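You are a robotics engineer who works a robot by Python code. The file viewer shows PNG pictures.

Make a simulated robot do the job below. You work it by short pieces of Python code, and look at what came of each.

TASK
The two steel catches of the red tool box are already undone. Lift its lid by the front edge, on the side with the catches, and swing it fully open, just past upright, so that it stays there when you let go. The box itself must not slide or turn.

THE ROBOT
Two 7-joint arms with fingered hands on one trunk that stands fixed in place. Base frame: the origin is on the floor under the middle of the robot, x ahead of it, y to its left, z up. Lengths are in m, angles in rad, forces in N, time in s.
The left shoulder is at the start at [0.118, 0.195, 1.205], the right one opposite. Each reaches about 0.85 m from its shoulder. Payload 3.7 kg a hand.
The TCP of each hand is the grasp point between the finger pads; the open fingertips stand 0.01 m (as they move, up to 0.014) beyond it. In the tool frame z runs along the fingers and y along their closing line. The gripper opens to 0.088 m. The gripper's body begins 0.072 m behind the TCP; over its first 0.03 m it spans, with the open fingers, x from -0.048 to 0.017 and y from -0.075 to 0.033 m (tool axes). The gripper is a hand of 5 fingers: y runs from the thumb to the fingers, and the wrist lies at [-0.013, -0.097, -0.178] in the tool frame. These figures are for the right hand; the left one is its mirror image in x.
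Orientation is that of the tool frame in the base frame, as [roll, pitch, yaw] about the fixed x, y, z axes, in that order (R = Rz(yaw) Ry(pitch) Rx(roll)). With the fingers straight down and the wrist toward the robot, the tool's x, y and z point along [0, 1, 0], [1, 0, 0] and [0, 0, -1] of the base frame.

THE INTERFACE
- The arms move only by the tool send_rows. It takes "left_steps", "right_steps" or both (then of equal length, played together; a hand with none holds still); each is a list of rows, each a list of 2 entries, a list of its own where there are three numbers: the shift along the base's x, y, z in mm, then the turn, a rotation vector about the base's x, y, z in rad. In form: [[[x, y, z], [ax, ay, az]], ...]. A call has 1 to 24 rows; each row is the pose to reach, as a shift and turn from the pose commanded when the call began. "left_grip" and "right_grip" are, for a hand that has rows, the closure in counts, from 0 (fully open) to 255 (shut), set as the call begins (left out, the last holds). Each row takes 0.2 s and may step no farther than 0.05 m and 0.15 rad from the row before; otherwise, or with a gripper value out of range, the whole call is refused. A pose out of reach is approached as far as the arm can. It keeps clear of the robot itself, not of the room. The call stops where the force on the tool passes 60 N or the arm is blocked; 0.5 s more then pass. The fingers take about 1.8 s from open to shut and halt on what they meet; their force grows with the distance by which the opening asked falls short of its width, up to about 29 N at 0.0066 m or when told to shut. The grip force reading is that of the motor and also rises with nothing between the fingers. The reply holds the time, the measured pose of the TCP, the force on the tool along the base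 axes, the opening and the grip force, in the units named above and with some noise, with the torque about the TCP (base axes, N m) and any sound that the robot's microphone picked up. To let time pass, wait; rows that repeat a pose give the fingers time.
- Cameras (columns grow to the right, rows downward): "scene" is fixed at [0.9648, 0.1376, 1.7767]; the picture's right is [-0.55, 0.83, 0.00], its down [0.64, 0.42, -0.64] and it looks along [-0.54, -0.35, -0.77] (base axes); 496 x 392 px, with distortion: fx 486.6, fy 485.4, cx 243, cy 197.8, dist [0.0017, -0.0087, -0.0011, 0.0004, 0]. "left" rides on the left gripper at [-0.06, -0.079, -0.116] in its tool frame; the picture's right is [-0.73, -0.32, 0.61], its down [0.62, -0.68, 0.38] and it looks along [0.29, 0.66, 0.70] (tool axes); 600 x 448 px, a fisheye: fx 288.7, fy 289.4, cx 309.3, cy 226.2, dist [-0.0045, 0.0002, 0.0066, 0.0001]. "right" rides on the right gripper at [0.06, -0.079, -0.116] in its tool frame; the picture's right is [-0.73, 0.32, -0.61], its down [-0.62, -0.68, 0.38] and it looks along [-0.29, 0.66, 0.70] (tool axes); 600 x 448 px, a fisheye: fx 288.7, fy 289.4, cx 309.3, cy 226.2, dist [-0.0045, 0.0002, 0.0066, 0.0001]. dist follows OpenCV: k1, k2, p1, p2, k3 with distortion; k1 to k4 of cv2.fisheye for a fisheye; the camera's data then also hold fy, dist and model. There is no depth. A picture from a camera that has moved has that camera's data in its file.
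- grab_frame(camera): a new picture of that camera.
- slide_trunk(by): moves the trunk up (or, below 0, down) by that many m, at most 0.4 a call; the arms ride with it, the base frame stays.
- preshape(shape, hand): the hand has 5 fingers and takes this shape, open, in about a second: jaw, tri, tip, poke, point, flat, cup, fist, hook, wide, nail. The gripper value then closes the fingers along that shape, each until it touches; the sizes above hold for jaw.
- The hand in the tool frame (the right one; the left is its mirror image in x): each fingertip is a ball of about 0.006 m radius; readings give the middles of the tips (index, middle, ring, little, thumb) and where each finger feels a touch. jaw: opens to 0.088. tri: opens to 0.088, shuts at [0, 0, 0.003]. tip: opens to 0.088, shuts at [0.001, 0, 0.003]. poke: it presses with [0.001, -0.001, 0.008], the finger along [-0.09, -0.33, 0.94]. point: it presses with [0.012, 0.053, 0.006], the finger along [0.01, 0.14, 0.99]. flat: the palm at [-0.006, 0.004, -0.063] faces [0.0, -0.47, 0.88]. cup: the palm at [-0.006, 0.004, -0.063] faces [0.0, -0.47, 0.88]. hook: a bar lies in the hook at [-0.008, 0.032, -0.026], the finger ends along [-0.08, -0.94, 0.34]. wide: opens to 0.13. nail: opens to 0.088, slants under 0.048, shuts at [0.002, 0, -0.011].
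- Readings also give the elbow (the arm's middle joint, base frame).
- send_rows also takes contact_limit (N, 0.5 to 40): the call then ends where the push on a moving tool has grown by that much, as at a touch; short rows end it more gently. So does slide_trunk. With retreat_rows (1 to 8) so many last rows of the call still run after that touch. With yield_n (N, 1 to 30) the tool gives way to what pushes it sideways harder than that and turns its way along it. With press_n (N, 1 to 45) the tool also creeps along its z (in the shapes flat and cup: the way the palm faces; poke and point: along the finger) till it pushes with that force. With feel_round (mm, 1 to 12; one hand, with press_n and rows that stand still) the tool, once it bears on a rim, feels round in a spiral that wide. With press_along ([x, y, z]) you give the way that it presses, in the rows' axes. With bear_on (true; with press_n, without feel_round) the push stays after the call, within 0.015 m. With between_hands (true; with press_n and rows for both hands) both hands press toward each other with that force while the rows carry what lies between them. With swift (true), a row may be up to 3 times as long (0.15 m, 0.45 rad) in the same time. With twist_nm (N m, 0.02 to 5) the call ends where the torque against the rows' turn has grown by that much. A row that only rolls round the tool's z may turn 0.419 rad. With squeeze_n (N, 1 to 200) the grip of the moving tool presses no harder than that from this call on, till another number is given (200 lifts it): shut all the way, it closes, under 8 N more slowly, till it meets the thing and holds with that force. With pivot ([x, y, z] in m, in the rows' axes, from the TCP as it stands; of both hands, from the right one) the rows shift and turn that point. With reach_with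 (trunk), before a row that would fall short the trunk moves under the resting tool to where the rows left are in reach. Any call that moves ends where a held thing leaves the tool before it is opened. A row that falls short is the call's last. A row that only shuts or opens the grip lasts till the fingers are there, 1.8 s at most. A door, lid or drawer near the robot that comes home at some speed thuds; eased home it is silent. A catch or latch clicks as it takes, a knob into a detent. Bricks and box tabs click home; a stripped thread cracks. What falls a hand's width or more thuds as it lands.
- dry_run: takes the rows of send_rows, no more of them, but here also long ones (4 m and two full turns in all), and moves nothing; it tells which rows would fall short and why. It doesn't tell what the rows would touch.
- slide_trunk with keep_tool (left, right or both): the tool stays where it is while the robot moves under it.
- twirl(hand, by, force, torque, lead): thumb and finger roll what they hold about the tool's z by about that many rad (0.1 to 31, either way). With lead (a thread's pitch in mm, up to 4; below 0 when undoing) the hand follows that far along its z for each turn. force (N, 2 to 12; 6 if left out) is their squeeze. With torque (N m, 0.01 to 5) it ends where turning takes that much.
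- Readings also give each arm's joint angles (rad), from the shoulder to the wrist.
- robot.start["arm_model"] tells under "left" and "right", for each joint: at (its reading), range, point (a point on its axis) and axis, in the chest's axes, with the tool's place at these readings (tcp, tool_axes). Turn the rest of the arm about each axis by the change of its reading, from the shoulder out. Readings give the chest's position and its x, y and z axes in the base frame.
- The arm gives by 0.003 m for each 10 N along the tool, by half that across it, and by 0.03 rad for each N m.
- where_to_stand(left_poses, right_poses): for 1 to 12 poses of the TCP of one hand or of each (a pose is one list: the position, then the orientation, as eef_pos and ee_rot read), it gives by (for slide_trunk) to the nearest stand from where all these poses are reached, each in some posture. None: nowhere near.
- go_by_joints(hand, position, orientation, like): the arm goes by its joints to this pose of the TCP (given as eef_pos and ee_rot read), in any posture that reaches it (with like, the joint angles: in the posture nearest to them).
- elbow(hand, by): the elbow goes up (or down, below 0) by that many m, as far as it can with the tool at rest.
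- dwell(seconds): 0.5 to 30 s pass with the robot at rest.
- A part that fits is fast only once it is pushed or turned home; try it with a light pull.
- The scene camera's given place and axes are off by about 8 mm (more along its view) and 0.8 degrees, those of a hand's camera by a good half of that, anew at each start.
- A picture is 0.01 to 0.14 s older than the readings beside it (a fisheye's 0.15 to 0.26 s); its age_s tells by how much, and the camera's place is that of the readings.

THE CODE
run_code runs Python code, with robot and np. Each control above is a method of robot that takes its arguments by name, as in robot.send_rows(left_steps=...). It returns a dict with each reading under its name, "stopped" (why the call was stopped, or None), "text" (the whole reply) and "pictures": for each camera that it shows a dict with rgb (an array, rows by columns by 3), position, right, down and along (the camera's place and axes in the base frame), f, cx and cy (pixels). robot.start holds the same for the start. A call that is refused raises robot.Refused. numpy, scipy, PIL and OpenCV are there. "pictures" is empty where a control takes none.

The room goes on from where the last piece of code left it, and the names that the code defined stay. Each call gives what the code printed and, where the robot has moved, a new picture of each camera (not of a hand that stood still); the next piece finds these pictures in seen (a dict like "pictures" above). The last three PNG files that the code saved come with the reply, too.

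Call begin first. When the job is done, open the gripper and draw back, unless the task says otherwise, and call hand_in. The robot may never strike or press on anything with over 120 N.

Request:
begin()

```text
The code runs in /workdir/runs/start0.
clock: 0.0
left_eef_pos: [0.5647, 0.1935, 1.2671]
left_ee_rot: [3.141, 0.001, 1.57]
left_wrist_force: [-0.6, -0.5, 0.0]
left_wrist_torque: [0.03, 0.03, 0.0]
left_width: 0.0877
left_gripper_force: 0.1
left_shape: jaw
left_fingertips: [[-0.005, 0.0489, 0.0016], [0.0095, 0.0498, 0.0025], [0.023, 0.0493, 0.0003], [0.0358, 0.0477, -0.0158], [-0.0004, -0.0504, 0.0016]]
left_joint angles: [1.944, 0.833, -0.962, 1.892, -1.829, 1.874, -2.224]
left_elbow: [0.3559, 0.4245, 1.2536]
right_eef_pos: [0.3882, -0.2558, 1.3194]
right_ee_rot: [3.141, 0.0, 1.571]
right_wrist_force: [0.4, 0.6, -0.7]
right_wrist_torque: [-0.03, 0.02, 0.01]
right_width: 0.0876
right_gripper_force: 0.0
right_shape: jaw
right_fingertips: [[0.0047, 0.049, 0.0012], [-0.009, 0.0508, 0.0034], [-0.0227, 0.0501, -0.0001], [-0.0353, 0.0478, -0.016], [0.0002, -0.0504, 0.0005]]
right_joint angles: [0.539, 2.121, 0.55, 2.185, -1.059, 1.398, -2.33]
right_elbow: [0.0858, -0.472, 1.3903]
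trunk travel left (down, up): [-0.225, 0.19]
chest position: [0.0986, -0.0004, 1.2102]
chest axes: [[0.9732, -0.0002, -0.2299], [0.0002, 1.0, 0.0], [0.2299, 0.0, 0.9732]]
at 0 s; pictures: scene, right, left
```

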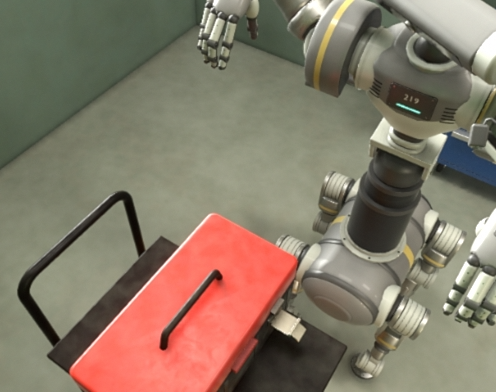

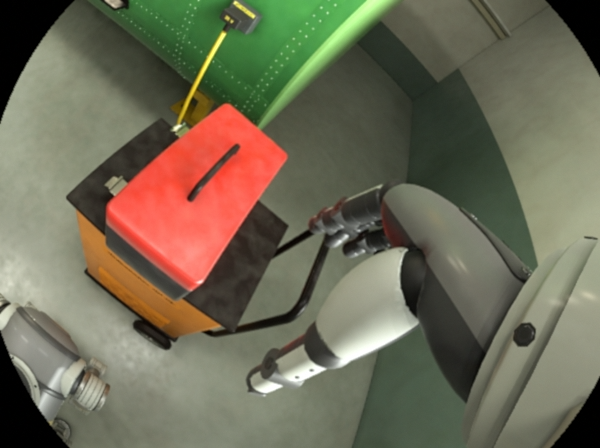

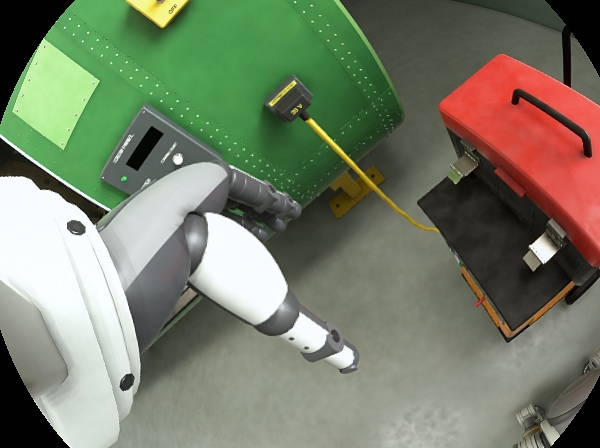

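```python
import numpy as np, cv2
from PIL import Image
P=robot.start['pictures']
for k,v in P.items():
    print(k,{a:(b if a!='rgb' else b.shape) for a,b in v.items()})
    im=Image.fromarray(v['rgb']); im=im.resize((im.width*2,im.height*2),Image.LANCZOS); im.save(f's_{k}.png')
print(robot.start['arm_model'])
print([k for k in robot.start])
```

```text
scene {'position': array([0.9648, 0.1376, 1.7767]), 'right': array([-0.5509,  0.8345,  0.    ]), 'down': array([ 0.6396,  0.4223, -0.6423]), 'along': array([-0.5361, -0.3539, -0.7664]), 'f': 486.6, 'cx': 243.0, 'cy': 197.8, 'fy': 485.4, 'dist': array([ 0.0017, -0.0087, -0.0011,  0.0004,  0.    ]), 'model': 'radial', 'age_s': 0.021, 'rgb': (392, 496, 3)}
right {'position': array([ 0.3089, -0.196 ,  1.4373]), 'right': array([ 0.3242, -0.7259,  0.6067]), 'down': array([-0.6807, -0.6243, -0.3832]), 'along': array([ 0.6569, -0.2888, -0.6965]), 'f': 288.7, 'cx': 309.3, 'cy': 226.2, 'fy': 289.4, 'dist': array([-0.0045,  0.0002,  0.0066,  0.0001]), 'model': 'fisheye', 'age_s': 0.224, 'rgb': (448, 600, 3)}
left {'position': array([0.4841, 0.1342, 1.3857]), 'right': array([-0.3243, -0.7252, -0.6074]), 'down': array([-0.6818,  0.6244, -0.3813]), 'along': array([ 0.6557,  0.2905, -0.6968]), 'f': 288.7, 'cx': 309.3, 'cy': 226.2, 'fy': 289.4, 'dist': array([-0.0045,  0.0002,  0.0066,  0.0001]), 'model': 'fisheye', 'age_s': 0.225, 'rgb': (448, 600, 3)}
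{'left': {'at': [1.94412, 0.83182, -0.9622, 1.89194, -1.82858, 1.87501, -2.2239], 'range': [[-1.15192, 2.96706], [-0.40143, 2.56563], [-2.56563, 2.56563], [0.03491, 2.51327], [-2.86234, 2.86234], [-2.00713, 2.00713], [-3.00197, 3.00197]], 'point': [[0.02, 0.125, 0.0], [0.02, 0.195, 0.0], [0.0826, 0.2688, 0.0245], [0.2394, 0.4244, 0.1044], [0.2744, 0.3657, 0.1811], [0.3036, 0.2075, 0.3143], [0.3459, 0.2074, 0.2792]], 'axis': [[0.0, -1.0, 0.0], [-0.3647, 0.0, 0.9311], [-0.6272, -0.7391, -0.2457], [0.6927, -0.3851, -0.6098], [-0.14, 0.7577, -0.6375], [0.5076, 0.6077, 0.6108], [-0.7692, 0.0002, 0.639]], 'slides': [False, False, False, False, False, False, False], 'tcp': [0.4388, 0.1948, 0.1635], 'tool_axes': [[0.0001, 1.0, -0.0001], [0.9733, -0.0001, 0.2297], [0.2297, -0.0002, -0.9733]]}, 'right': {'at': [0.54, 2.12005, 0.54908, 2.18585, -1.06011, 1.39783, -2.32967], 'range': [[-1.15192, 2.96706], [-0.40143, 2.56563], [-2.56563, 2.56563], [0.03491, 2.51327], [-2.86234, 2.86234], [-2.00713, 2.00713], [-3.00197, 3.00197]], 'point': [[0.02, -0.125, 0.0], [0.02, -0.195, 0.0], [-0.0068, -0.2802, 0.0447], [-0.0542, -0.4707, 0.1736], [0.0035, -0.4166, 0.2393], [0.1216, -0.2673, 0.3252], [0.1639, -0.2673, 0.2901]], 'axis': [[0.0, -1.0, 0.0], [-0.8577, 0.0, -0.5141], [-0.2684, -0.8529, 0.4478], [-0.8217, 0.4453, 0.3557], [0.5655, 0.7147, 0.4116], [-0.4635, 0.6882, -0.5581], [0.7693, 0.0, -0.6389]], 'slides': [False, False, False, False, False, False, False], 'tcp': [0.2568, -0.2547, 0.1744], 'tool_axes': [[0.0001, 1.0, 0.0], [0.9732, -0.0001, 0.2299], [0.2299, 0.0, -0.9732]]}}
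['stopped', 'text', 'clock', 'left_eef_pos', 'left_ee_rot', 'left_wrist_force', 'left_wrist_torque', 'left_width', 'left_gripper_force', 'left_shape', 'left_fingertips', 'left_joint angles', 'left_elbow', 'right_eef_pos', 'right_ee_rot', 'right_wrist_force', 'right_wrist_torque', 'right_width', 'right_gripper_force', 'right_shape', 'right_fingertips', 'right_joint angles', 'right_elbow', 'trunk travel left (down, up)', 'chest position', 'chest axes', 'pictures', 'arm_model']
at 0 s; pictures: s_scene.png, s_right.png, s_left.png
```

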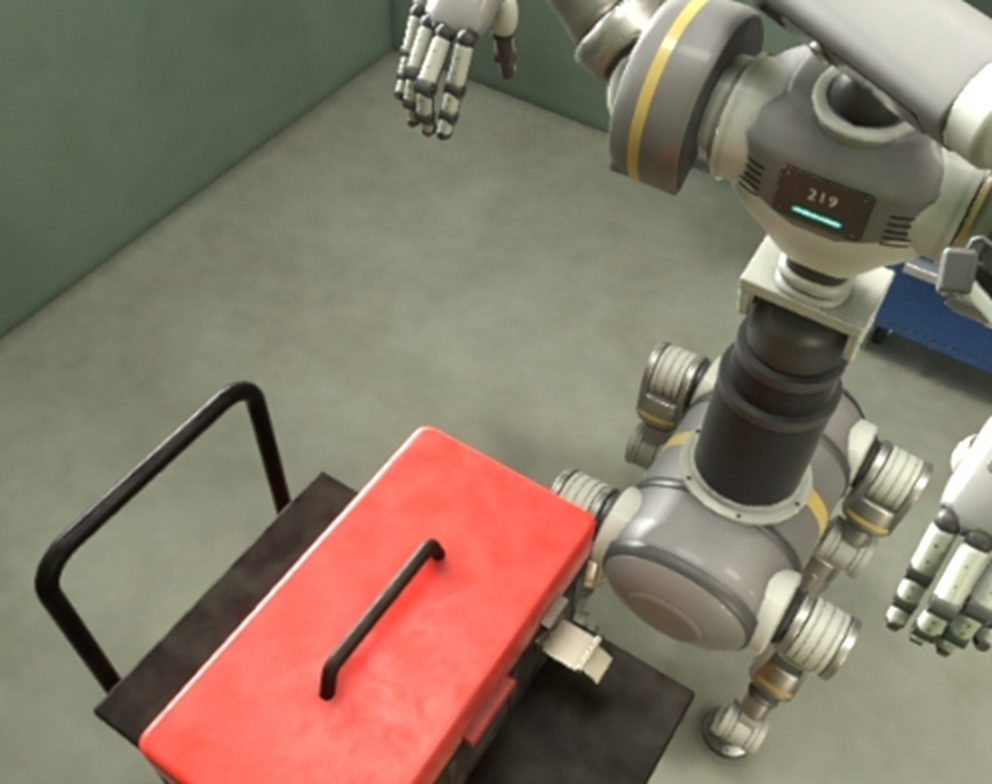

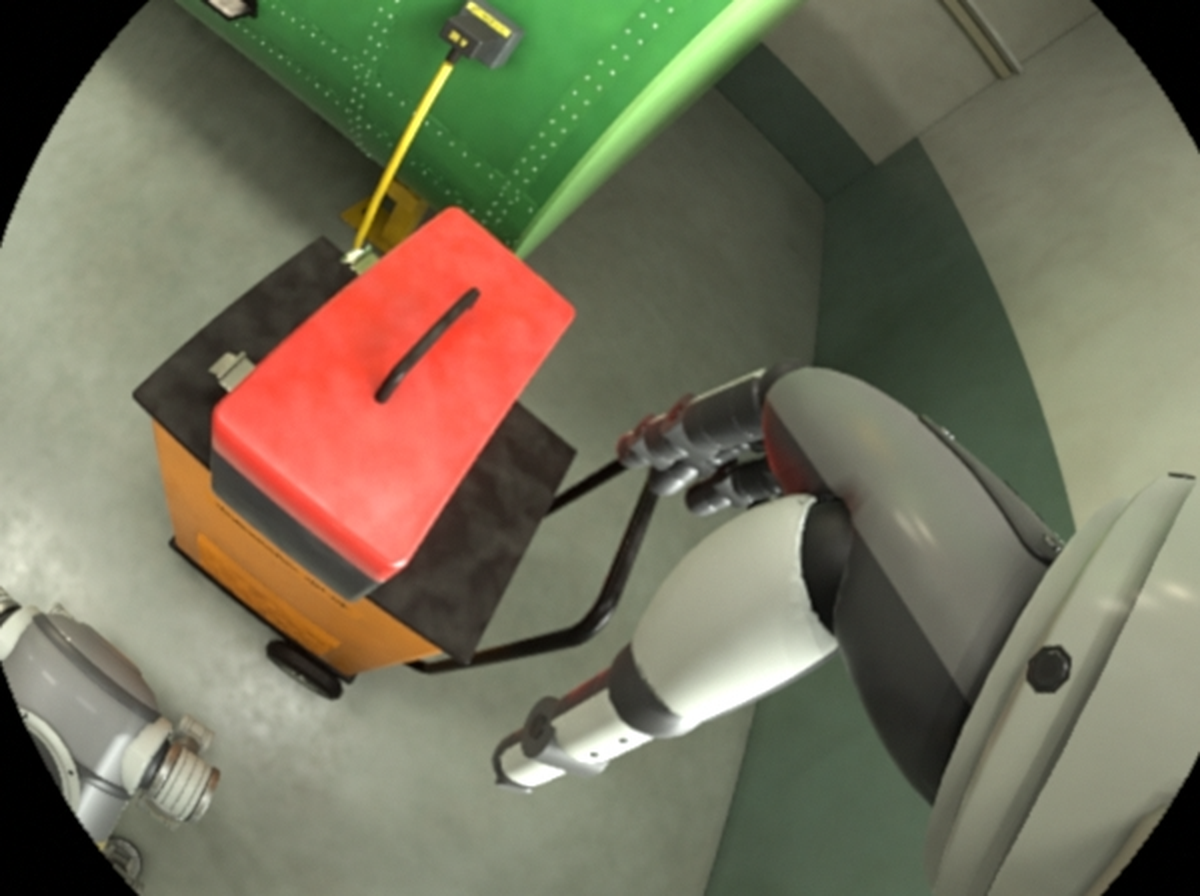

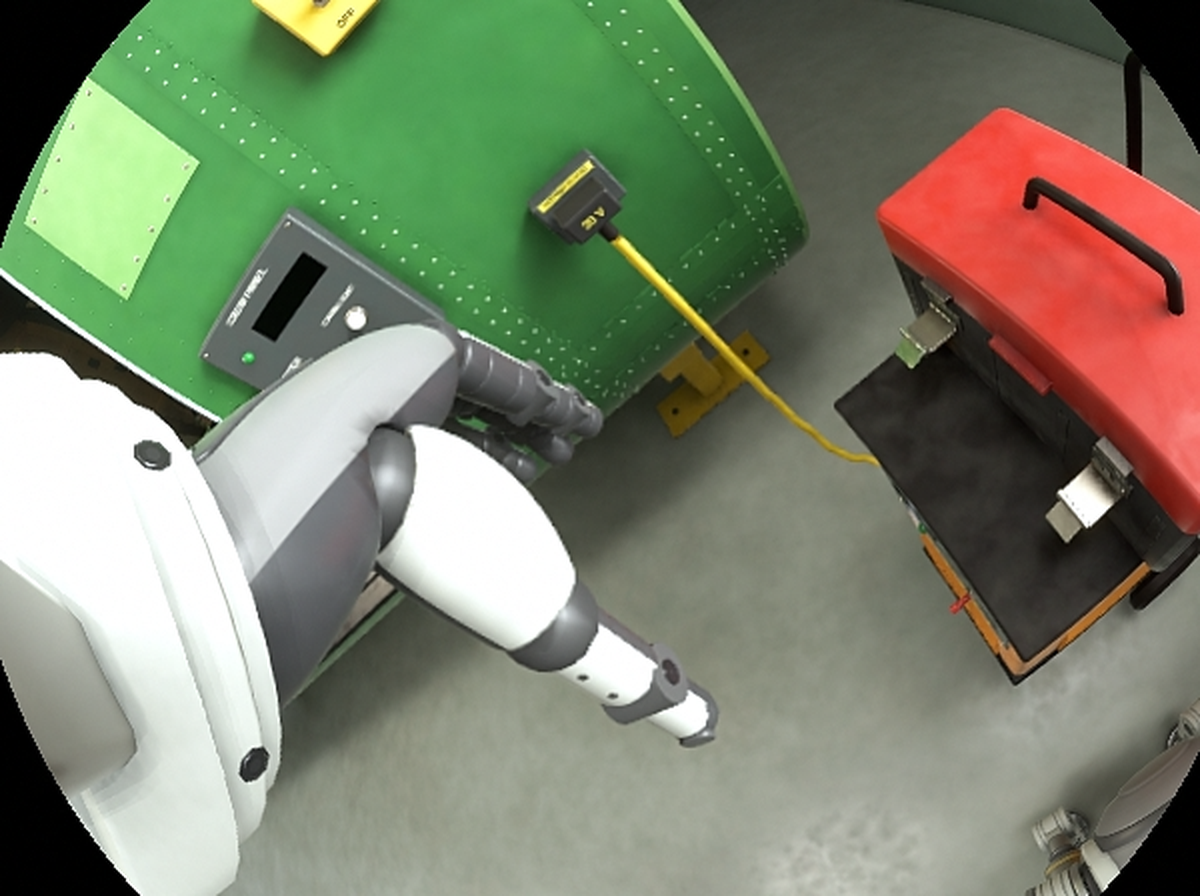

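```python
from scipy.spatial.transform import Rotation as Rot
def ray(c,u,v):
    K=np.array([[c['f'],0,c['cx']],[0,c['fy'],c['cy']],[0,0,1.]])
    p=np.array([[[u,v]]],float)
    if c['model']=='fisheye':
        x=(u-c['cx'])/c['f']; y=(v-c['cy'])/c['fy']; td=np.hypot(x,y); t=td; k=c['dist']
        for i in range(20): t=td/(1+k[0]*t**2+k[1]*t**4+k[2]*t**6+k[3]*t**8)
        d=np.array([np.sin(t)*x/max(td,1e-9),np.sin(t)*y/max(td,1e-9),np.cos(t)])
    else:
        q=cv2.undistortPoints(p,K,np.array(c['dist']))[0,0]; d=np.array([q[0],q[1],1])
    d=d[0]*c['right']+d[1]*c['down']+d[2]*c['along']
    return np.array(c['position']),d/np.linalg.norm(d)
def proj(c,X):
    X=np.atleast_2d(X)-c['position']
    q=np.stack([X@c['right'],X@c['down'],X@c['along']],1)
    if c['model']=='fisheye':
        r=np.hypot(q[:,0],q[:,1]); t=np.arctan2(r,q[:,2]); k=c['dist']
        td=t*(1+k[0]*t**2+k[1]*t**4+k[2]*t**6+k[3]*t**8)
        return np.stack([c['cx']+c['f']*td*q[:,0]/r,c['cy']+c['fy']*td*q[:,1]/r],1)
    K=np.array([[c['f'],0,c['cx']],[0,c['fy'],c['cy']],[0,0,1.]])
    return cv2.projectPoints(q,np.zeros(3),np.zeros(3),K,np.array(c['dist']))[0][:,0]
def tri(obs):
    A=np.zeros((3,3));b=np.zeros(3);rs=[ray(*o) for o in obs]
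    for o,d in rs:
        M=np.eye(3)-np.outer(d,d);A+=M;b+=M@o
    X=np.linalg.solve(A,b)
    return X,[round(float(np.linalg.norm(np.cross(X-o,d)))*1000,1) for o,d in rs]
def onz(c,u,v,z):
    o,d=ray(c,u,v); return o+d*(z-o[2])/d[2]
np.set_printoptions(precision=4,suppress=True)
S,R_,L=P['scene'],P['right'],P['left']
def h(c,u,v): return (c,u/2-.25,v/2-.25)
pts={'A':[h(S,592,520),h(R_,218,412)],'B':[h(S,427,428),h(R_,400,567)],'C':[h(S,143,742),h(R_,574,312),h(L,1003,110)],'D':[h(R_,455,209),h(L,880,212)],
'hn':[h(S,438,556),h(R_,381,398),h(L,1176,310)],'hf':[h(S,327,696),h(L,1030,206)],'tabn':[h(S,515,682),h(L,1045,393)],'tabf':[h(S,473,742),h(L,990,342)],
'cartNL':[h(S,694,694),h(R_,134,395),h(L,1025,660)],'cartFL':[h(R_,322,236),h(L,836,404)],'cartNR':[h(S,324,473),h(R_,468,660)],'cartFR':[h(S,96,712),h(R_,576,452)],
'catchn':[h(S,598,684),h(L,1066,542)]}
for k,v in pts.items(): print(k,*tri(v))
def crop(c,box,s,name):
    im=Image.fromarray(c['rgb']).crop(box); im.resize((im.width*s,im.height*s),Image.BICUBIC).save(name)
crop(L,(410,40,600,300),5,'c1.png'); crop(S,(180,230,360,392),6,'c2.png'); crop(R_,(60,90,300,340),4,'c3.png')
```

```text
A [ 0.4823 -0.0553  0.9837] [3.5, 3.5]
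B [ 0.4796 -0.254   0.9836] [2.1, 2.1]
C [ 0.8756 -0.2523  0.9813] [7.2, 4.3, 4.2]
D [ 0.8736 -0.0507  0.9827] [4.0, 4.0]
hn [ 0.5999 -0.1527  0.9831] [5.9, 4.6, 5.0]
hf [ 0.7634 -0.153   0.9856] [4.6, 4.6]
tabn [ 0.6484 -0.0373  0.9418] [4.2, 4.2]
tabf [ 0.7153 -0.0368  0.9452] [5.1, 5.1]
cartNL [0.5001 0.0976 0.795 ] [7.1, 5.5, 7.7]
cartFL [0.8592 0.1024 0.7993] [5.9, 5.9]
cartNR [ 0.4992 -0.4013  0.8102] [4.4, 4.4]
cartFR [ 0.8573 -0.4044  0.8016] [8.1, 8.1]
catchn [0.5638 0.0099 0.8378] [2.8, 2.8]
at 0 s; pictures: c1.png, c2.png, c3.png
```

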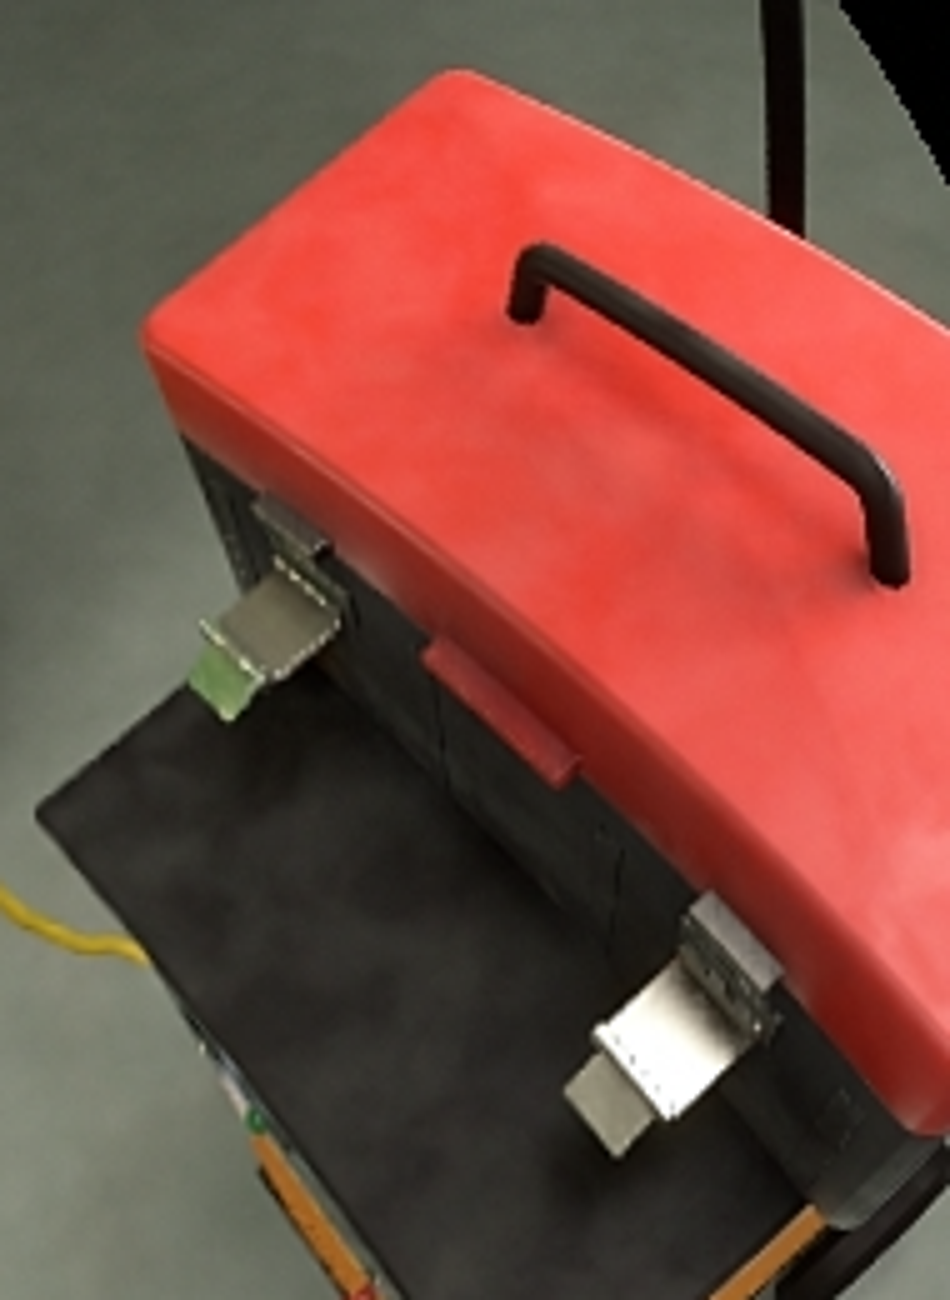

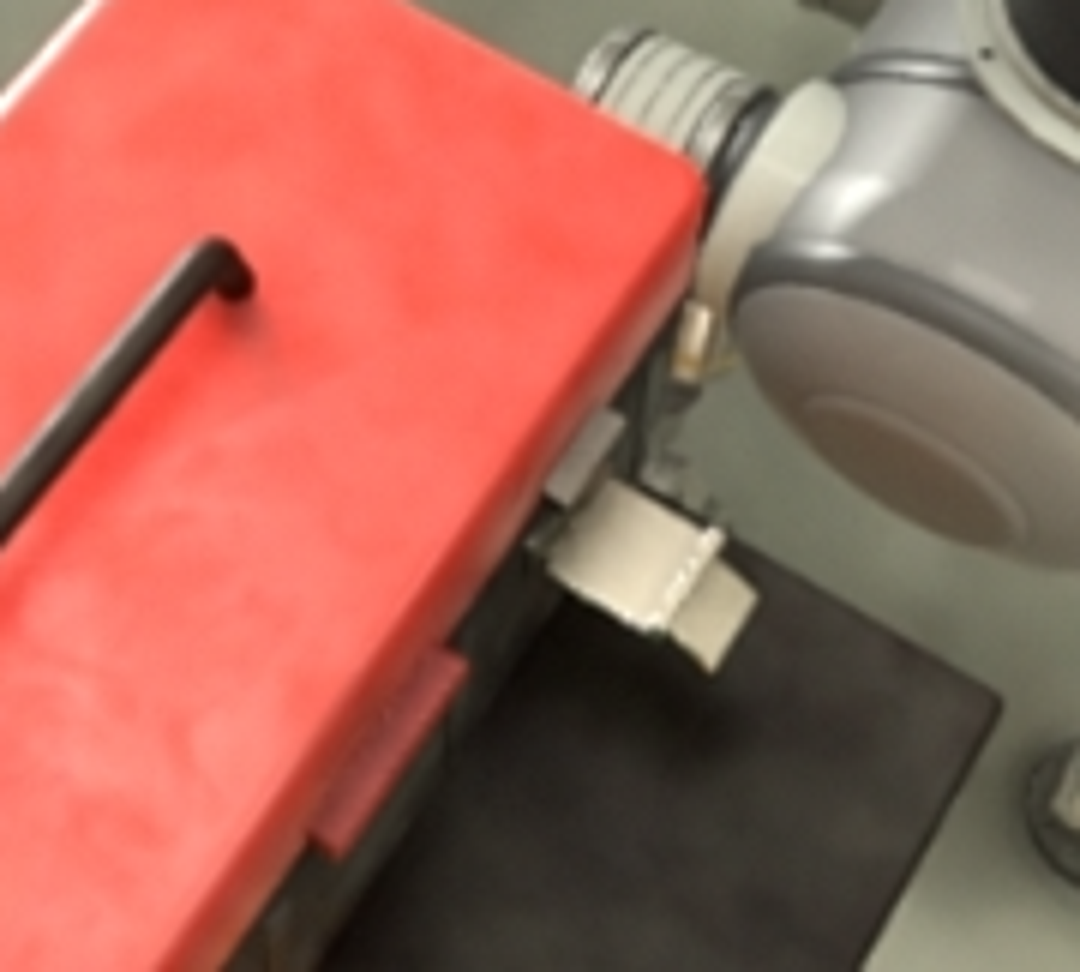

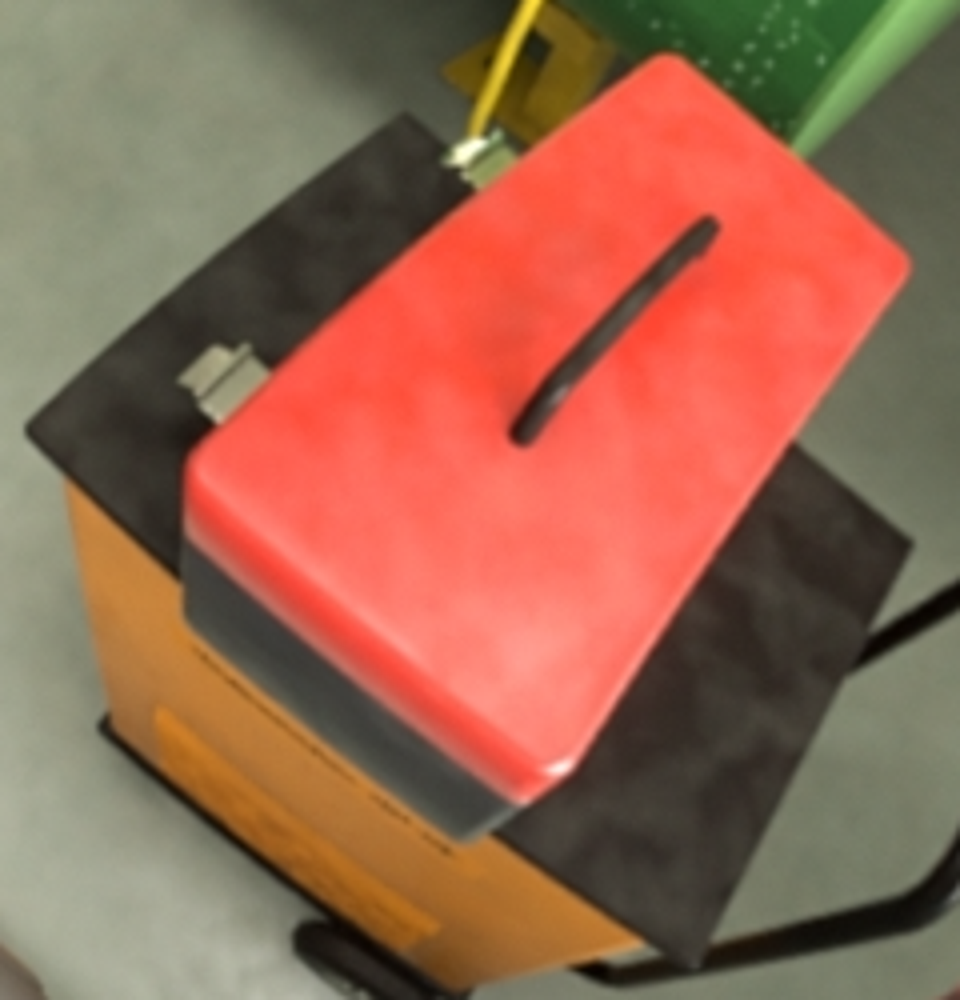

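```python
print('plug',tri([h(L,612,236),h(R_,452,58)]))
print('foot',tri([h(L,675,412),h(R_,355,218)]))
def Rx(t): return Rot.from_rotvec([t,0,0]).as_matrix()
def Ry(t): return Rot.from_rotvec([0,t,0]).as_matrix()
def Rz(t): return Rot.from_rotvec([0,0,t]).as_matrix()
d2r=np.pi/180
R0=np.array([[1,0,0],[0,0,-1],[0,1,0.]])  # cols: x=+x, y=+z, z=-y
H=np.array([0,-0.254,0.938])
def pose(th,a,p,x=0.665,r=0.21,n=0.003):
    R=Rx(th*d2r)@Rz(a*d2r)@Rx(p*d2r)@R0
    X=H+Rx(th*d2r)@np.array([x,r,n])
    return X,R
def pl(X,R): return list(map(float,X))+list(map(float,Rot.from_matrix(R).as_euler('xyz')))
for a in (0,20,35,50):
  for p in (0,20,35):
    ps=[pl(*pose(th,a,p)) for th in (0,25,50,75,95,110)]
    r=robot.where_to_stand(left_poses=ps)
    X,R=pose(110,a,p); w=X+R@[0.013,-0.097,-0.178]
    X,R=pose(0,a,p); w0=X+R@[0.013,-0.097,-0.178]; c0=X+R@[-0.06,-0.079,-0.116]
    print(a,p,r['text'][:150],'| w0',w0,'cam0',c0,'w',w,np.linalg.norm(w-[0.118,0.195,1.205]).round(3))
```

```text
plug (array([1.1372, 0.1727, 1.0027]), [3.3, 3.3])
foot (array([1.726 , 0.4672, 0.0008]), [26.8, 26.8])
0 0 by: None | w0 [0.678 0.134 0.844] cam0 [0.605 0.072 0.862] w [ 0.678  -0.2984  1.3348] 0.758
0 20 by: None | w0 [0.678  0.1564 0.9107] cam0 [0.605  0.092  0.9064] w [ 0.678  -0.3688  1.333 ] 0.805
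0 35 by: None | w0 [0.678  0.1574 0.9636] cam0 [0.605  0.0963 0.9428] w [ 0.678  -0.4188  1.3159] 0.838
20 0 by: None | w0 [0.6163 0.1277 0.844 ] cam0 [0.5689 0.0445 0.862 ] w [ 0.6163 -0.2962  1.3288] 0.711
20 20 by: None | w0 [0.6087 0.1488 0.9107] cam0 [0.5621 0.0633 0.9064] w [ 0.6087 -0.3661  1.3258] 0.755
20 35 by: None | w0 [0.6083 0.1497 0.9636] cam0 [0.5606 0.0673 0.9428] w [ 0.6083 -0.4162  1.3086] 0.79
35 0 by: None | w0 [0.5736 0.1093 0.844 ] cam0 [0.5493 0.0166 0.862 ] w [ 0.5736 -0.2899  1.3115] 0.674
35 20 by: None | w0 [0.5607 0.1276 0.9107] cam0 [0.5378 0.033  0.9064] w [ 0.5607 -0.3589  1.306 ] 0.716
35 35 by: None | w0 [0.5601 0.1285 0.9636] cam0 [0.5354 0.0365 0.9428] w [ 0.5601 -0.4089  1.2886] 0.753
50 0 by: None | w0 [0.537  0.0804 0.844 ] cam0 [ 0.5376 -0.0154  0.862 ] w [ 0.537  -0.28    1.2844] 0.638
50 20 by: None | w0 [0.5198 0.0948 0.9107] cam0 [ 0.5222 -0.0025  0.9064] w [ 0.5198 -0.3477  1.2751] 0.679
50 35 by: None | w0 [0.519  0.0954 0.9636] cam0 [0.5189 0.0002 0.9428] w [ 0.519  -0.3976  1.2576] 0.717
at 0 s; pictures: scene
```

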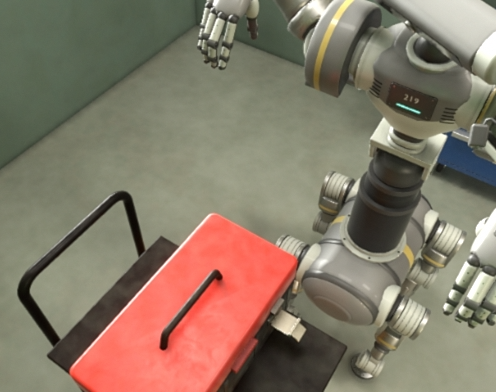

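```python
R0u=np.array([[-1,0,0],[0,0,-1],[0,-1,0.]])  # x=-x, y=-z, z=-y  (thumb on top)
def pose2(th,a,p,R00,x=0.665,r=0.21,n=0.003):
    R=Rx(th*d2r)@Rz(a*d2r)@Rx(p*d2r)@R00
    X=H+Rx(th*d2r)@np.array([x,r,n])
    return X,R
for nm,R00 in (('up',R0u),('down',R0)):
 for a in (0,20,35,50,65):
  for p in ((-20,0,15) if nm=='up' else (15,30)):
    ps=[pl(*pose2(th,a,p,R00)) for th in (0,25,50,75,95,110)]
    r=robot.where_to_stand(right_poses=ps)
    print(nm,a,p,r['text'][:150])
for th in (0,25,50,60,70,80,90):
    print(th,[robot.where_to_stand(left_poses=[pl(*pose(th,a,20))])['text'] for a in (0,20,40)])
```

```text
up 0 -20 by: None
up 0 0 by: -0.1
up 0 15 by: -0.2
up 20 -20 by: None
up 20 0 by: -0.1
up 20 15 by: -0.2
up 35 -20 by: -0.1
up 35 0 by: -0.1
up 35 15 by: -0.1
up 50 -20 by: -0.1
up 50 0 by: -0.1
up 50 15 by: -0.1
up 65 -20 by: 0.0
up 65 0 by: 0.0
up 65 15 by: 0.0
down 0 15 by: None
down 0 30 by: None
down 20 15 by: -0.1
down 20 30 by: -0.1
down 35 15 by: -0.1
down 35 30 by: -0.1
down 50 15 by: -0.1
down 50 30 by: -0.1
down 65 15 by: -0.1
down 65 30 by: 0.0
0 ['by: -0.1', 'by: -0.1', 'by: -0.1']
25 ['by: -0.1', 'by: 0.0', 'by: 0.0']
50 ['by: -0.1', 'by: 0.0', 'by: 0.0']
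60 ['by: -0.2', 'by: -0.1', 'by: 0.0']
70 ['by: -0.1', 'by: -0.1', 'by: -0.1']
80 ['by: None', 'by: -0.1', 'by: -0.1']
90 ['by: None', 'by: None', 'by: -0.1']
at 0 s; pictures: scene
```

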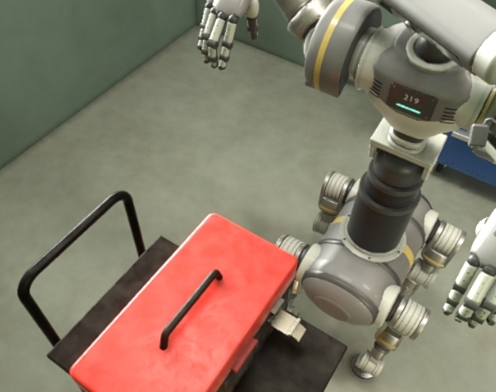

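```python
r=robot.slide_trunk(by=-0.1)
print(r['text'])
last=r
```

```text
clock: 1.8
left_eef_pos: [0.5597, 0.1953, 1.1716]
left_ee_rot: [3.135, 0.005, 1.572]
left_wrist_force: [-0.5, -0.4, 0.2]
left_wrist_torque: [0.0, 0.01, -0.01]
left_width: 0.0877
left_gripper_force: 0.0
left_shape: jaw
left_fingertips: [[-0.005, 0.0489, 0.0016], [0.0095, 0.0498, 0.0025], [0.023, 0.0493, 0.0003], [0.0358, 0.0477, -0.0158], [-0.0004, -0.0504, 0.0016]]
left_joint angles: [2.262, 0.902, -0.824, 2.14, -1.66, 2.011, -2.037]
left_elbow: [0.422, 0.4401, 1.1523]
right_eef_pos: [0.3854, -0.2556, 1.2227]
right_ee_rot: [3.135, 0.001, 1.571]
right_wrist_force: [-1.1, 0.4, 0.5]
right_wrist_torque: [0.01, -0.03, -0.01]
right_width: 0.0876
right_gripper_force: 0.1
right_shape: jaw
right_fingertips: [[0.0047, 0.049, 0.0012], [-0.009, 0.0508, 0.0034], [-0.0227, 0.0501, -0.0001], [-0.0353, 0.0478, -0.016], [0.0002, -0.0504, 0.0005]]
right_joint angles: [0.988, 1.95, 0.744, 2.288, -0.951, 1.684, -2.206]
right_elbow: [0.1614, -0.4974, 1.238]
trunk travel left (down, up): [-0.125, 0.29]
chest position: [0.1823, 0.0004, 1.1119]
chest axes: [[0.8554, 0.0, -0.518], [0.0, 1.0, 0.0], [0.518, 0.0, 0.8554]]
at 2 s; pictures: scene, right, left
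```

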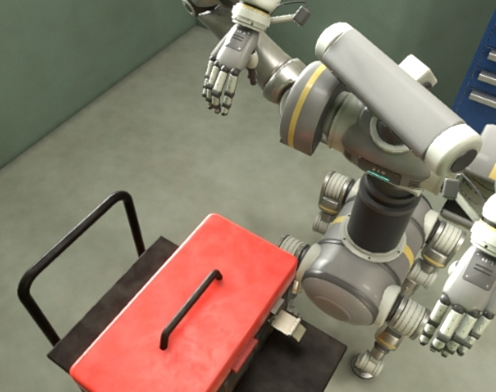

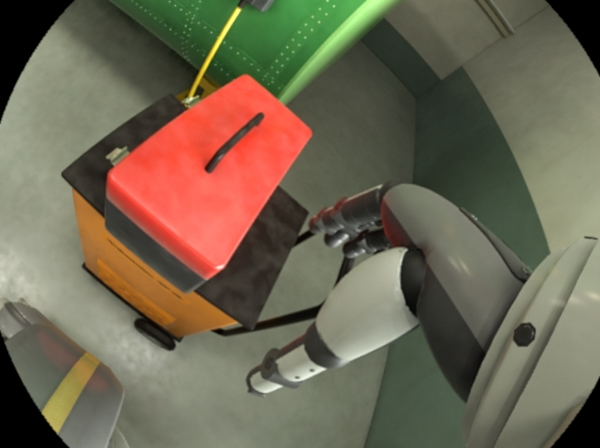

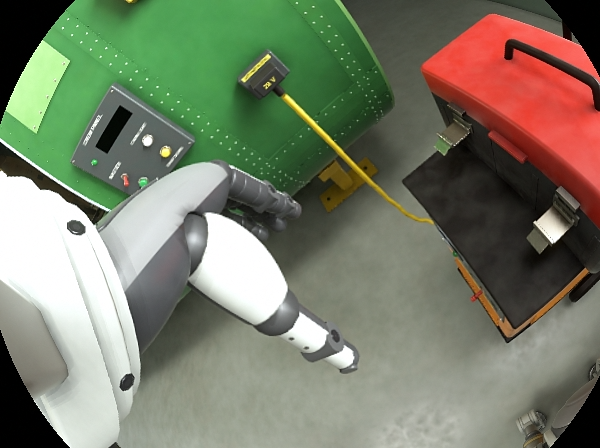

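```python
from scipy.optimize import least_squares
P1=seen
AM=robot.start['arm_model']
def chest(r): return np.array(r['chest position']),np.array(r['chest axes']).T
def rod(a,t):
    a=a/np.linalg.norm(a);K=np.array([[0,-a[2],a[1]],[a[2],0,-a[0]],[-a[1],a[0],0]]);return np.eye(3)+np.sin(t)*K+(1-np.cos(t))*K@K
AMn={s:{k:np.array(v) for k,v in AM[s].items()} for s in AM}
def fk(s,q,ch):
    m=AMn[s];R=np.eye(3);t=np.zeros(3);js=[]
    for i in range(7):
        p=m['point'][i];js.append(R@p+t)
        Ri=rod(m['axis'][i],q[i]-m['at'][i]); t=t+R@(p-Ri@p); R=R@Ri
    X=R@m['tcp']+t; RR=R@m['tool_axes'].T
    return ch[0]+ch[1]@X, ch[1]@RR, np.array(js)@ch[1].T+ch[0]
CH=chest(last)
for s in ('left','right'):
    X,R,js=fk(s,last[s+'_joint angles'],CH); print(X,Rot.from_matrix(R).as_euler('xyz'),js[3],last[s+'_eef_pos'])
def ik(s,X,R,q0,ch,w=0.003,mid=0.002):
    m=AMn[s];lo,hi=m['range'].T; c=(lo+hi)/2; hw=(hi-lo)/2
    def f(q):
        x,r,_=fk(s,q,ch)
        return np.r_[x-X,0.3*Rot.from_matrix(r@R.T).as_rotvec(),w*(q-q0),mid*((q-c)/hw)**3]
    o=least_squares(f,np.clip(q0,lo+1e-3,hi-1e-3),bounds=(lo,hi),max_nfev=60)
    return o.x,np.linalg.norm(o.fun[:6]),np.min(np.minimum(o.x-lo,hi-o.x))
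rng=np.random.default_rng(0)
def sols(s,X,R,ch,n=14):
    m=AMn[s];lo,hi=m['range'].T;out=[]
    for i in range(n):
        q,e,mg=ik(s,X,R,rng.uniform(lo,hi),ch,w=0.0,mid=0.004)
        if e<0.002 and all(np.abs(q-o[0]).max()>0.4 for o in out): out.append((q,mg))
    return out
import time
t0=time.time()
for nm,R00,a,p in (('up',R0u,20,0),('up',R0u,40,0),('down',R0,35,25)):
    print(nm,a,p)
    for q,mg in sols('right',*pose2(0,a,p,R00),CH):
        print('  start',q.round(2),round(mg,2),'elbow',fk('right',q,CH)[2][3].round(2))
        es=[];
        for th in range(10,111,10):
            q,e,mg=ik('right',*pose2(th,a,p,R00),q,CH); es.append((round(e*1000),round(mg,2)))
        print('    ',[(int(a_),float(b_)) for a_,b_ in es],q.round(2),fk('right',q,CH)[2][3].round(2))
print(time.time()-t0)
```

```text
[0.5587 0.1945 1.1723] [3.1366 0.0034 1.571 ] [0.4177 0.4428 1.1544] [0.5597, 0.1953, 1.1716]
[ 0.3838 -0.2544  1.2241] [3.1365 0.001  1.5692] [ 0.1584 -0.4963  1.2393] [0.3854, -0.2556, 1.2227]
up 20 0
  start [ 2.39 -0.11 -2.13  1.39 -1.64  1.86  2.59] 0.14 elbow [ 0.52 -0.13  1.17]
     [(0, 0.2), (0, 0.26), (0, 0.31), (0, 0.35), (0, 0.37), (0, 0.4), (0, 0.45), (0, 0.5), (0, 0.54), (0, 0.56), (0, 0.58)] [ 2.19  1.21 -1.17  1.4  -0.75  1.43  1.85] [ 0.34 -0.5   1.12]
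up 40 0
  start [ 1.07 -0.36 -0.6   1.69 -1.03 -2.01 -2.2 ] 0.0 elbow [ 0.37 -0.06  0.85]
     [(17, 0.0), (42, 0.0), (64, 0.0), (85, 0.0), (103, 0.0), (118, 0.0), (131, 0.0), (50, 0.0), (5, 0.0), (0, 0.02), (0, 0.05)] [ 2.91 -0.06  2.08  1.68 -1.46 -1.96 -2.92] [ 0.44 -0.2   1.33]
  start [ 2.41  0.   -2.08  1.69 -1.88  1.79  2.5 ] 0.22 elbow [ 0.52 -0.17  1.18]
     [(0, 0.27), (0, 0.32), (0, 0.38), (0, 0.43), (0, 0.46), (0, 0.5), (0, 0.56), (0, 0.63), (0, 0.68), (0, 0.75), (0, 0.84)] [ 2.02  1.4  -1.05  1.68 -0.78  1.06  1.69] [ 0.28 -0.52  1.11]
  start [ 1.06 -0.38 -0.58  1.69  2.08  1.99  0.93] 0.02 elbow [ 0.37 -0.06  0.85]
     [(17, 0.0), (42, 0.0), (65, 0.0), (85, 0.0), (103, 0.0), (118, 0.0), (131, 0.0), (50, 0.0), (5, 0.0), (0, 0.01), (0, 0.04)] [ 2.93 -0.05  2.1   1.68  1.66  1.94  0.22] [ 0.44 -0.2   1.33]
down 35 25
  start [ 0.98 -0.2  -0.8   1.59 -1.69 -1.73  1.06] 0.2 elbow [ 0.35 -0.11  0.82]
     [(0, 0.14), (0, 0.1), (0, 0.06), (0, 0.04), (0, 0.0), (14, 0.0), (28, 0.0), (38, 0.0), (39, 0.0), (24, 0.0), (0, 0.0)] [ 2.23 -0.38  1.12  1.88 -1.18 -2.01  0.45] [ 0.51 -0.09  1.15]
  start [ 0.96 -0.22 -0.78  1.59  1.43  1.7  -2.08] 0.18 elbow [ 0.35 -0.1   0.82]
     [(0, 0.12), (0, 0.08), (0, 0.05), (0, 0.04), (0, 0.0), (14, 0.0), (28, 0.0), (38, 0.0), (39, 0.0), (24, 0.0), (0, 0.0)] [ 2.23 -0.39  1.12  1.89  1.96  2.01 -2.7 ] [ 0.51 -0.09  1.15]
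8.976707935333252
at 2 s; pictures: none, as the robot has not moved
```

```python
print('cart handle',tri([h(S,243,388),h(R_,596,625)]), onz(S,22,290,1.0))
def cur(s,r=None):
    r=r or last
    return np.array(r[s+'_eef_pos']),Rot.from_euler('xyz',r[s+'_ee_rot']).as_matrix()
def rows_to(X0,R0_,X1,R1,step=0.035,astep=0.11,n=None):
    d=X1-X0; rv=Rot.from_matrix(R1@R0_.T).as_rotvec()
    n=n or int(max(1,np.ceil(np.linalg.norm(d)/step),np.ceil(np.linalg.norm(rv)/astep)))
    return [[list(map(float,d*1000*i/n)),list(map(float,rv*i/n))] for i in range(1,n+1)]
def brief(r,s):
    print(s,'pos',np.round(r[s+'_eef_pos'],4),'rot',r[s+'_ee_rot'],'F',r[s+'_wrist_force'],'w',r[s+'_width'],'gf',r[s+'_gripper_force'],'q',r[s+'_joint angles'],'elb',r[s+'_elbow'],'stop',r['stopped'])
def move(s,X1,R1,dry=False,step=0.035,astep=0.11,**kw):
    global last
    X0,R0_=cur(s); rows=rows_to(X0,R0_,np.array(X1,float),R1,step,astep)
    if dry:
        print(robot.dry_run(**{s+'_steps':rows})['text']); return
    last=robot.send_rows(**{s+'_steps':rows},**kw); brief(last,s); return last
X,R=cur('right')
move('right',[0.37,-0.44,1.17],Rz(0.7)@R,dry=True)
```

```text
cart handle (array([ 0.5456, -0.4448,  0.9849]), [5.4, 5.4]) [ 0.8216 -0.433   1.    ]
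right hand would fall short: row 6, 7 (row 6: joint 6, 7 at its end (1 is at the shoulder); short by 0.018 m and 0.07 rad; another posture of the arm reaches the last pose; with reach_with the robot looks for a place from which the rows are in reach)
right fingertips at the last pose, as now bent (base frame): [[0.408, -0.404, 1.166], [0.418, -0.414, 1.165], [0.427, -0.424, 1.168], [0.433, -0.436, 1.184], [0.335, -0.471, 1.167]]
at 2 s; pictures: scene
```

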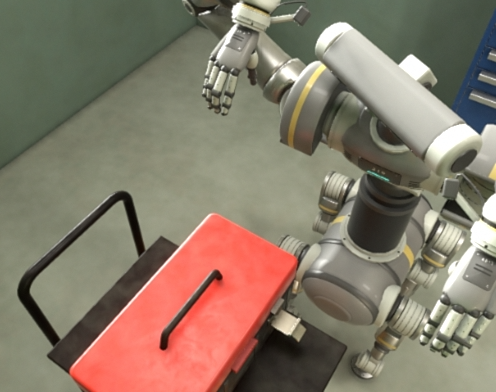

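```python
X,R=cur('right')
Rv=Rz(0.35)@Ry(-0.55)@R
move('right',[0.50,-0.47,1.13],Rv,dry=True)
t=robot.dry_run(right_steps=rows_to(X,R,np.array([0.50,-0.47,1.13]),Rv))['text']
if 'fall short' not in t: move('right',[0.50,-0.47,1.13],Rv)
```

```text
right hand would fall short: row 7, 8 (row 7: joint 7 at its end (1 is at the shoulder); short by 0.028 m and 0.07 rad; another posture of the arm reaches the last pose; with reach_with the robot looks for a place from which the rows are in reach)
right fingertips at the last pose, as now bent (base frame): [[0.542, -0.45, 1.152], [0.548, -0.462, 1.152], [0.552, -0.476, 1.154], [0.547, -0.492, 1.167], [0.464, -0.484, 1.101]]
at 2 s; pictures: scene
```

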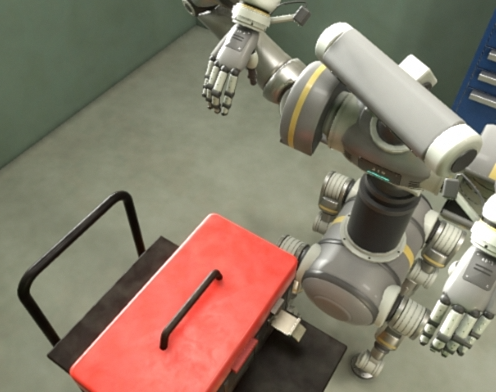

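```python
X,R=cur('right')
for Xt,Rv in (([0.47,-0.48,1.11],Rz(-0.1)@Ry(-0.5)@R),([0.45,-0.46,1.12],Rz(-0.2)@Ry(-0.4)@R),([0.43,-0.44,1.14],Rz(-0.2)@Ry(-0.3)@R)):
    t=robot.dry_run(right_steps=rows_to(X,R,np.array(Xt),Rv))['text']; print(t)
    if 'fall short' not in t:
        move('right',Xt,Rv); break
```

```text
every row is in reach
right fingertips at the last pose, as now bent (base frame): [[0.518, -0.479, 1.13], [0.518, -0.493, 1.129], [0.515, -0.506, 1.132], [0.504, -0.518, 1.145], [0.43, -0.475, 1.083]]
right pos [ 0.473  -0.4785  1.1069] rot [2.64, 0.001, 1.47] F [0.2, 0.8, 0.7] w 0.0877 gf 0.0 q [0.468, 0.939, 1.244, 2.295, -1.841, 1.682, -2.995] elb [0.1995, -0.4794, 0.926] stop None
at 4 s; pictures: scene, right, left
```

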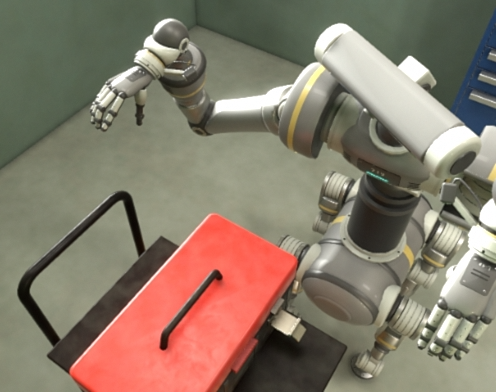

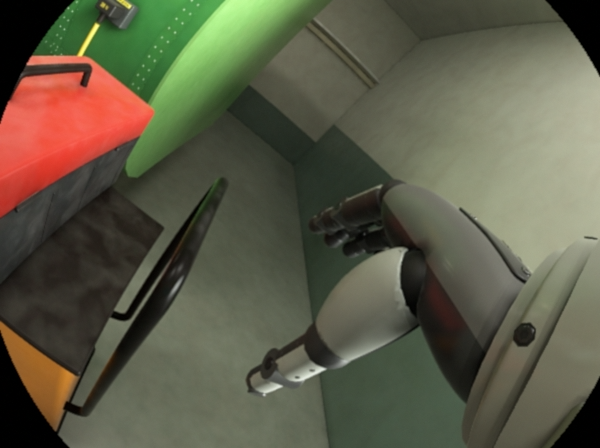

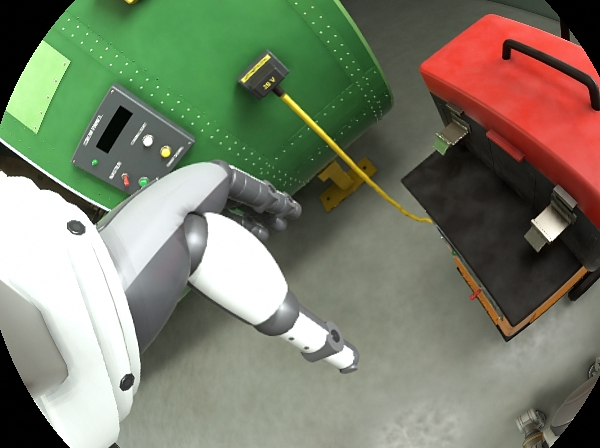

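```python
P2=dict(seen)
def overlay(c,lines,box,s,name,gam=1.0):
    im=Image.fromarray(c['rgb']).crop(box); im=np.array(im.resize((im.width*s,im.height*s),Image.BICUBIC))
    im=(255*(im/255.)**gam).astype(np.uint8)
    for a,b in lines:
        p=proj(c,np.linspace(a,b,20)); p=((p+0.5-box[:2])*s).round().astype(np.int32)
        cv2.polylines(im,[p],False,(0,255,255),1)
    Image.fromarray(im).save(name)
def rect(x0,x1,y0,y1,z): 
    c=[[x0,y0,z],[x1,y0,z],[x1,y1,z],[x0,y1,z]]; return [(np.array(c[i]),np.array(c[(i+1)%4])) for i in range(4)]
BL=rect(0.478,0.878,-0.254,-0.052,0.983)+rect(0.478,0.878,-0.254,-0.052,0.938)+rect(0.645,0.715,-0.052,-0.037,0.944)
overlay(P2['right'],[],(0,40,200,300),5,'c1.png',0.6)
overlay(P2['right'],BL,(0,40,200,300),5,'c2.png',0.6)
overlay(P2['left'],BL,(410,10,600,280),5,'c3.png',0.6)
```

```text
at 4 s; pictures: c1.png, c2.png, c3.png
```

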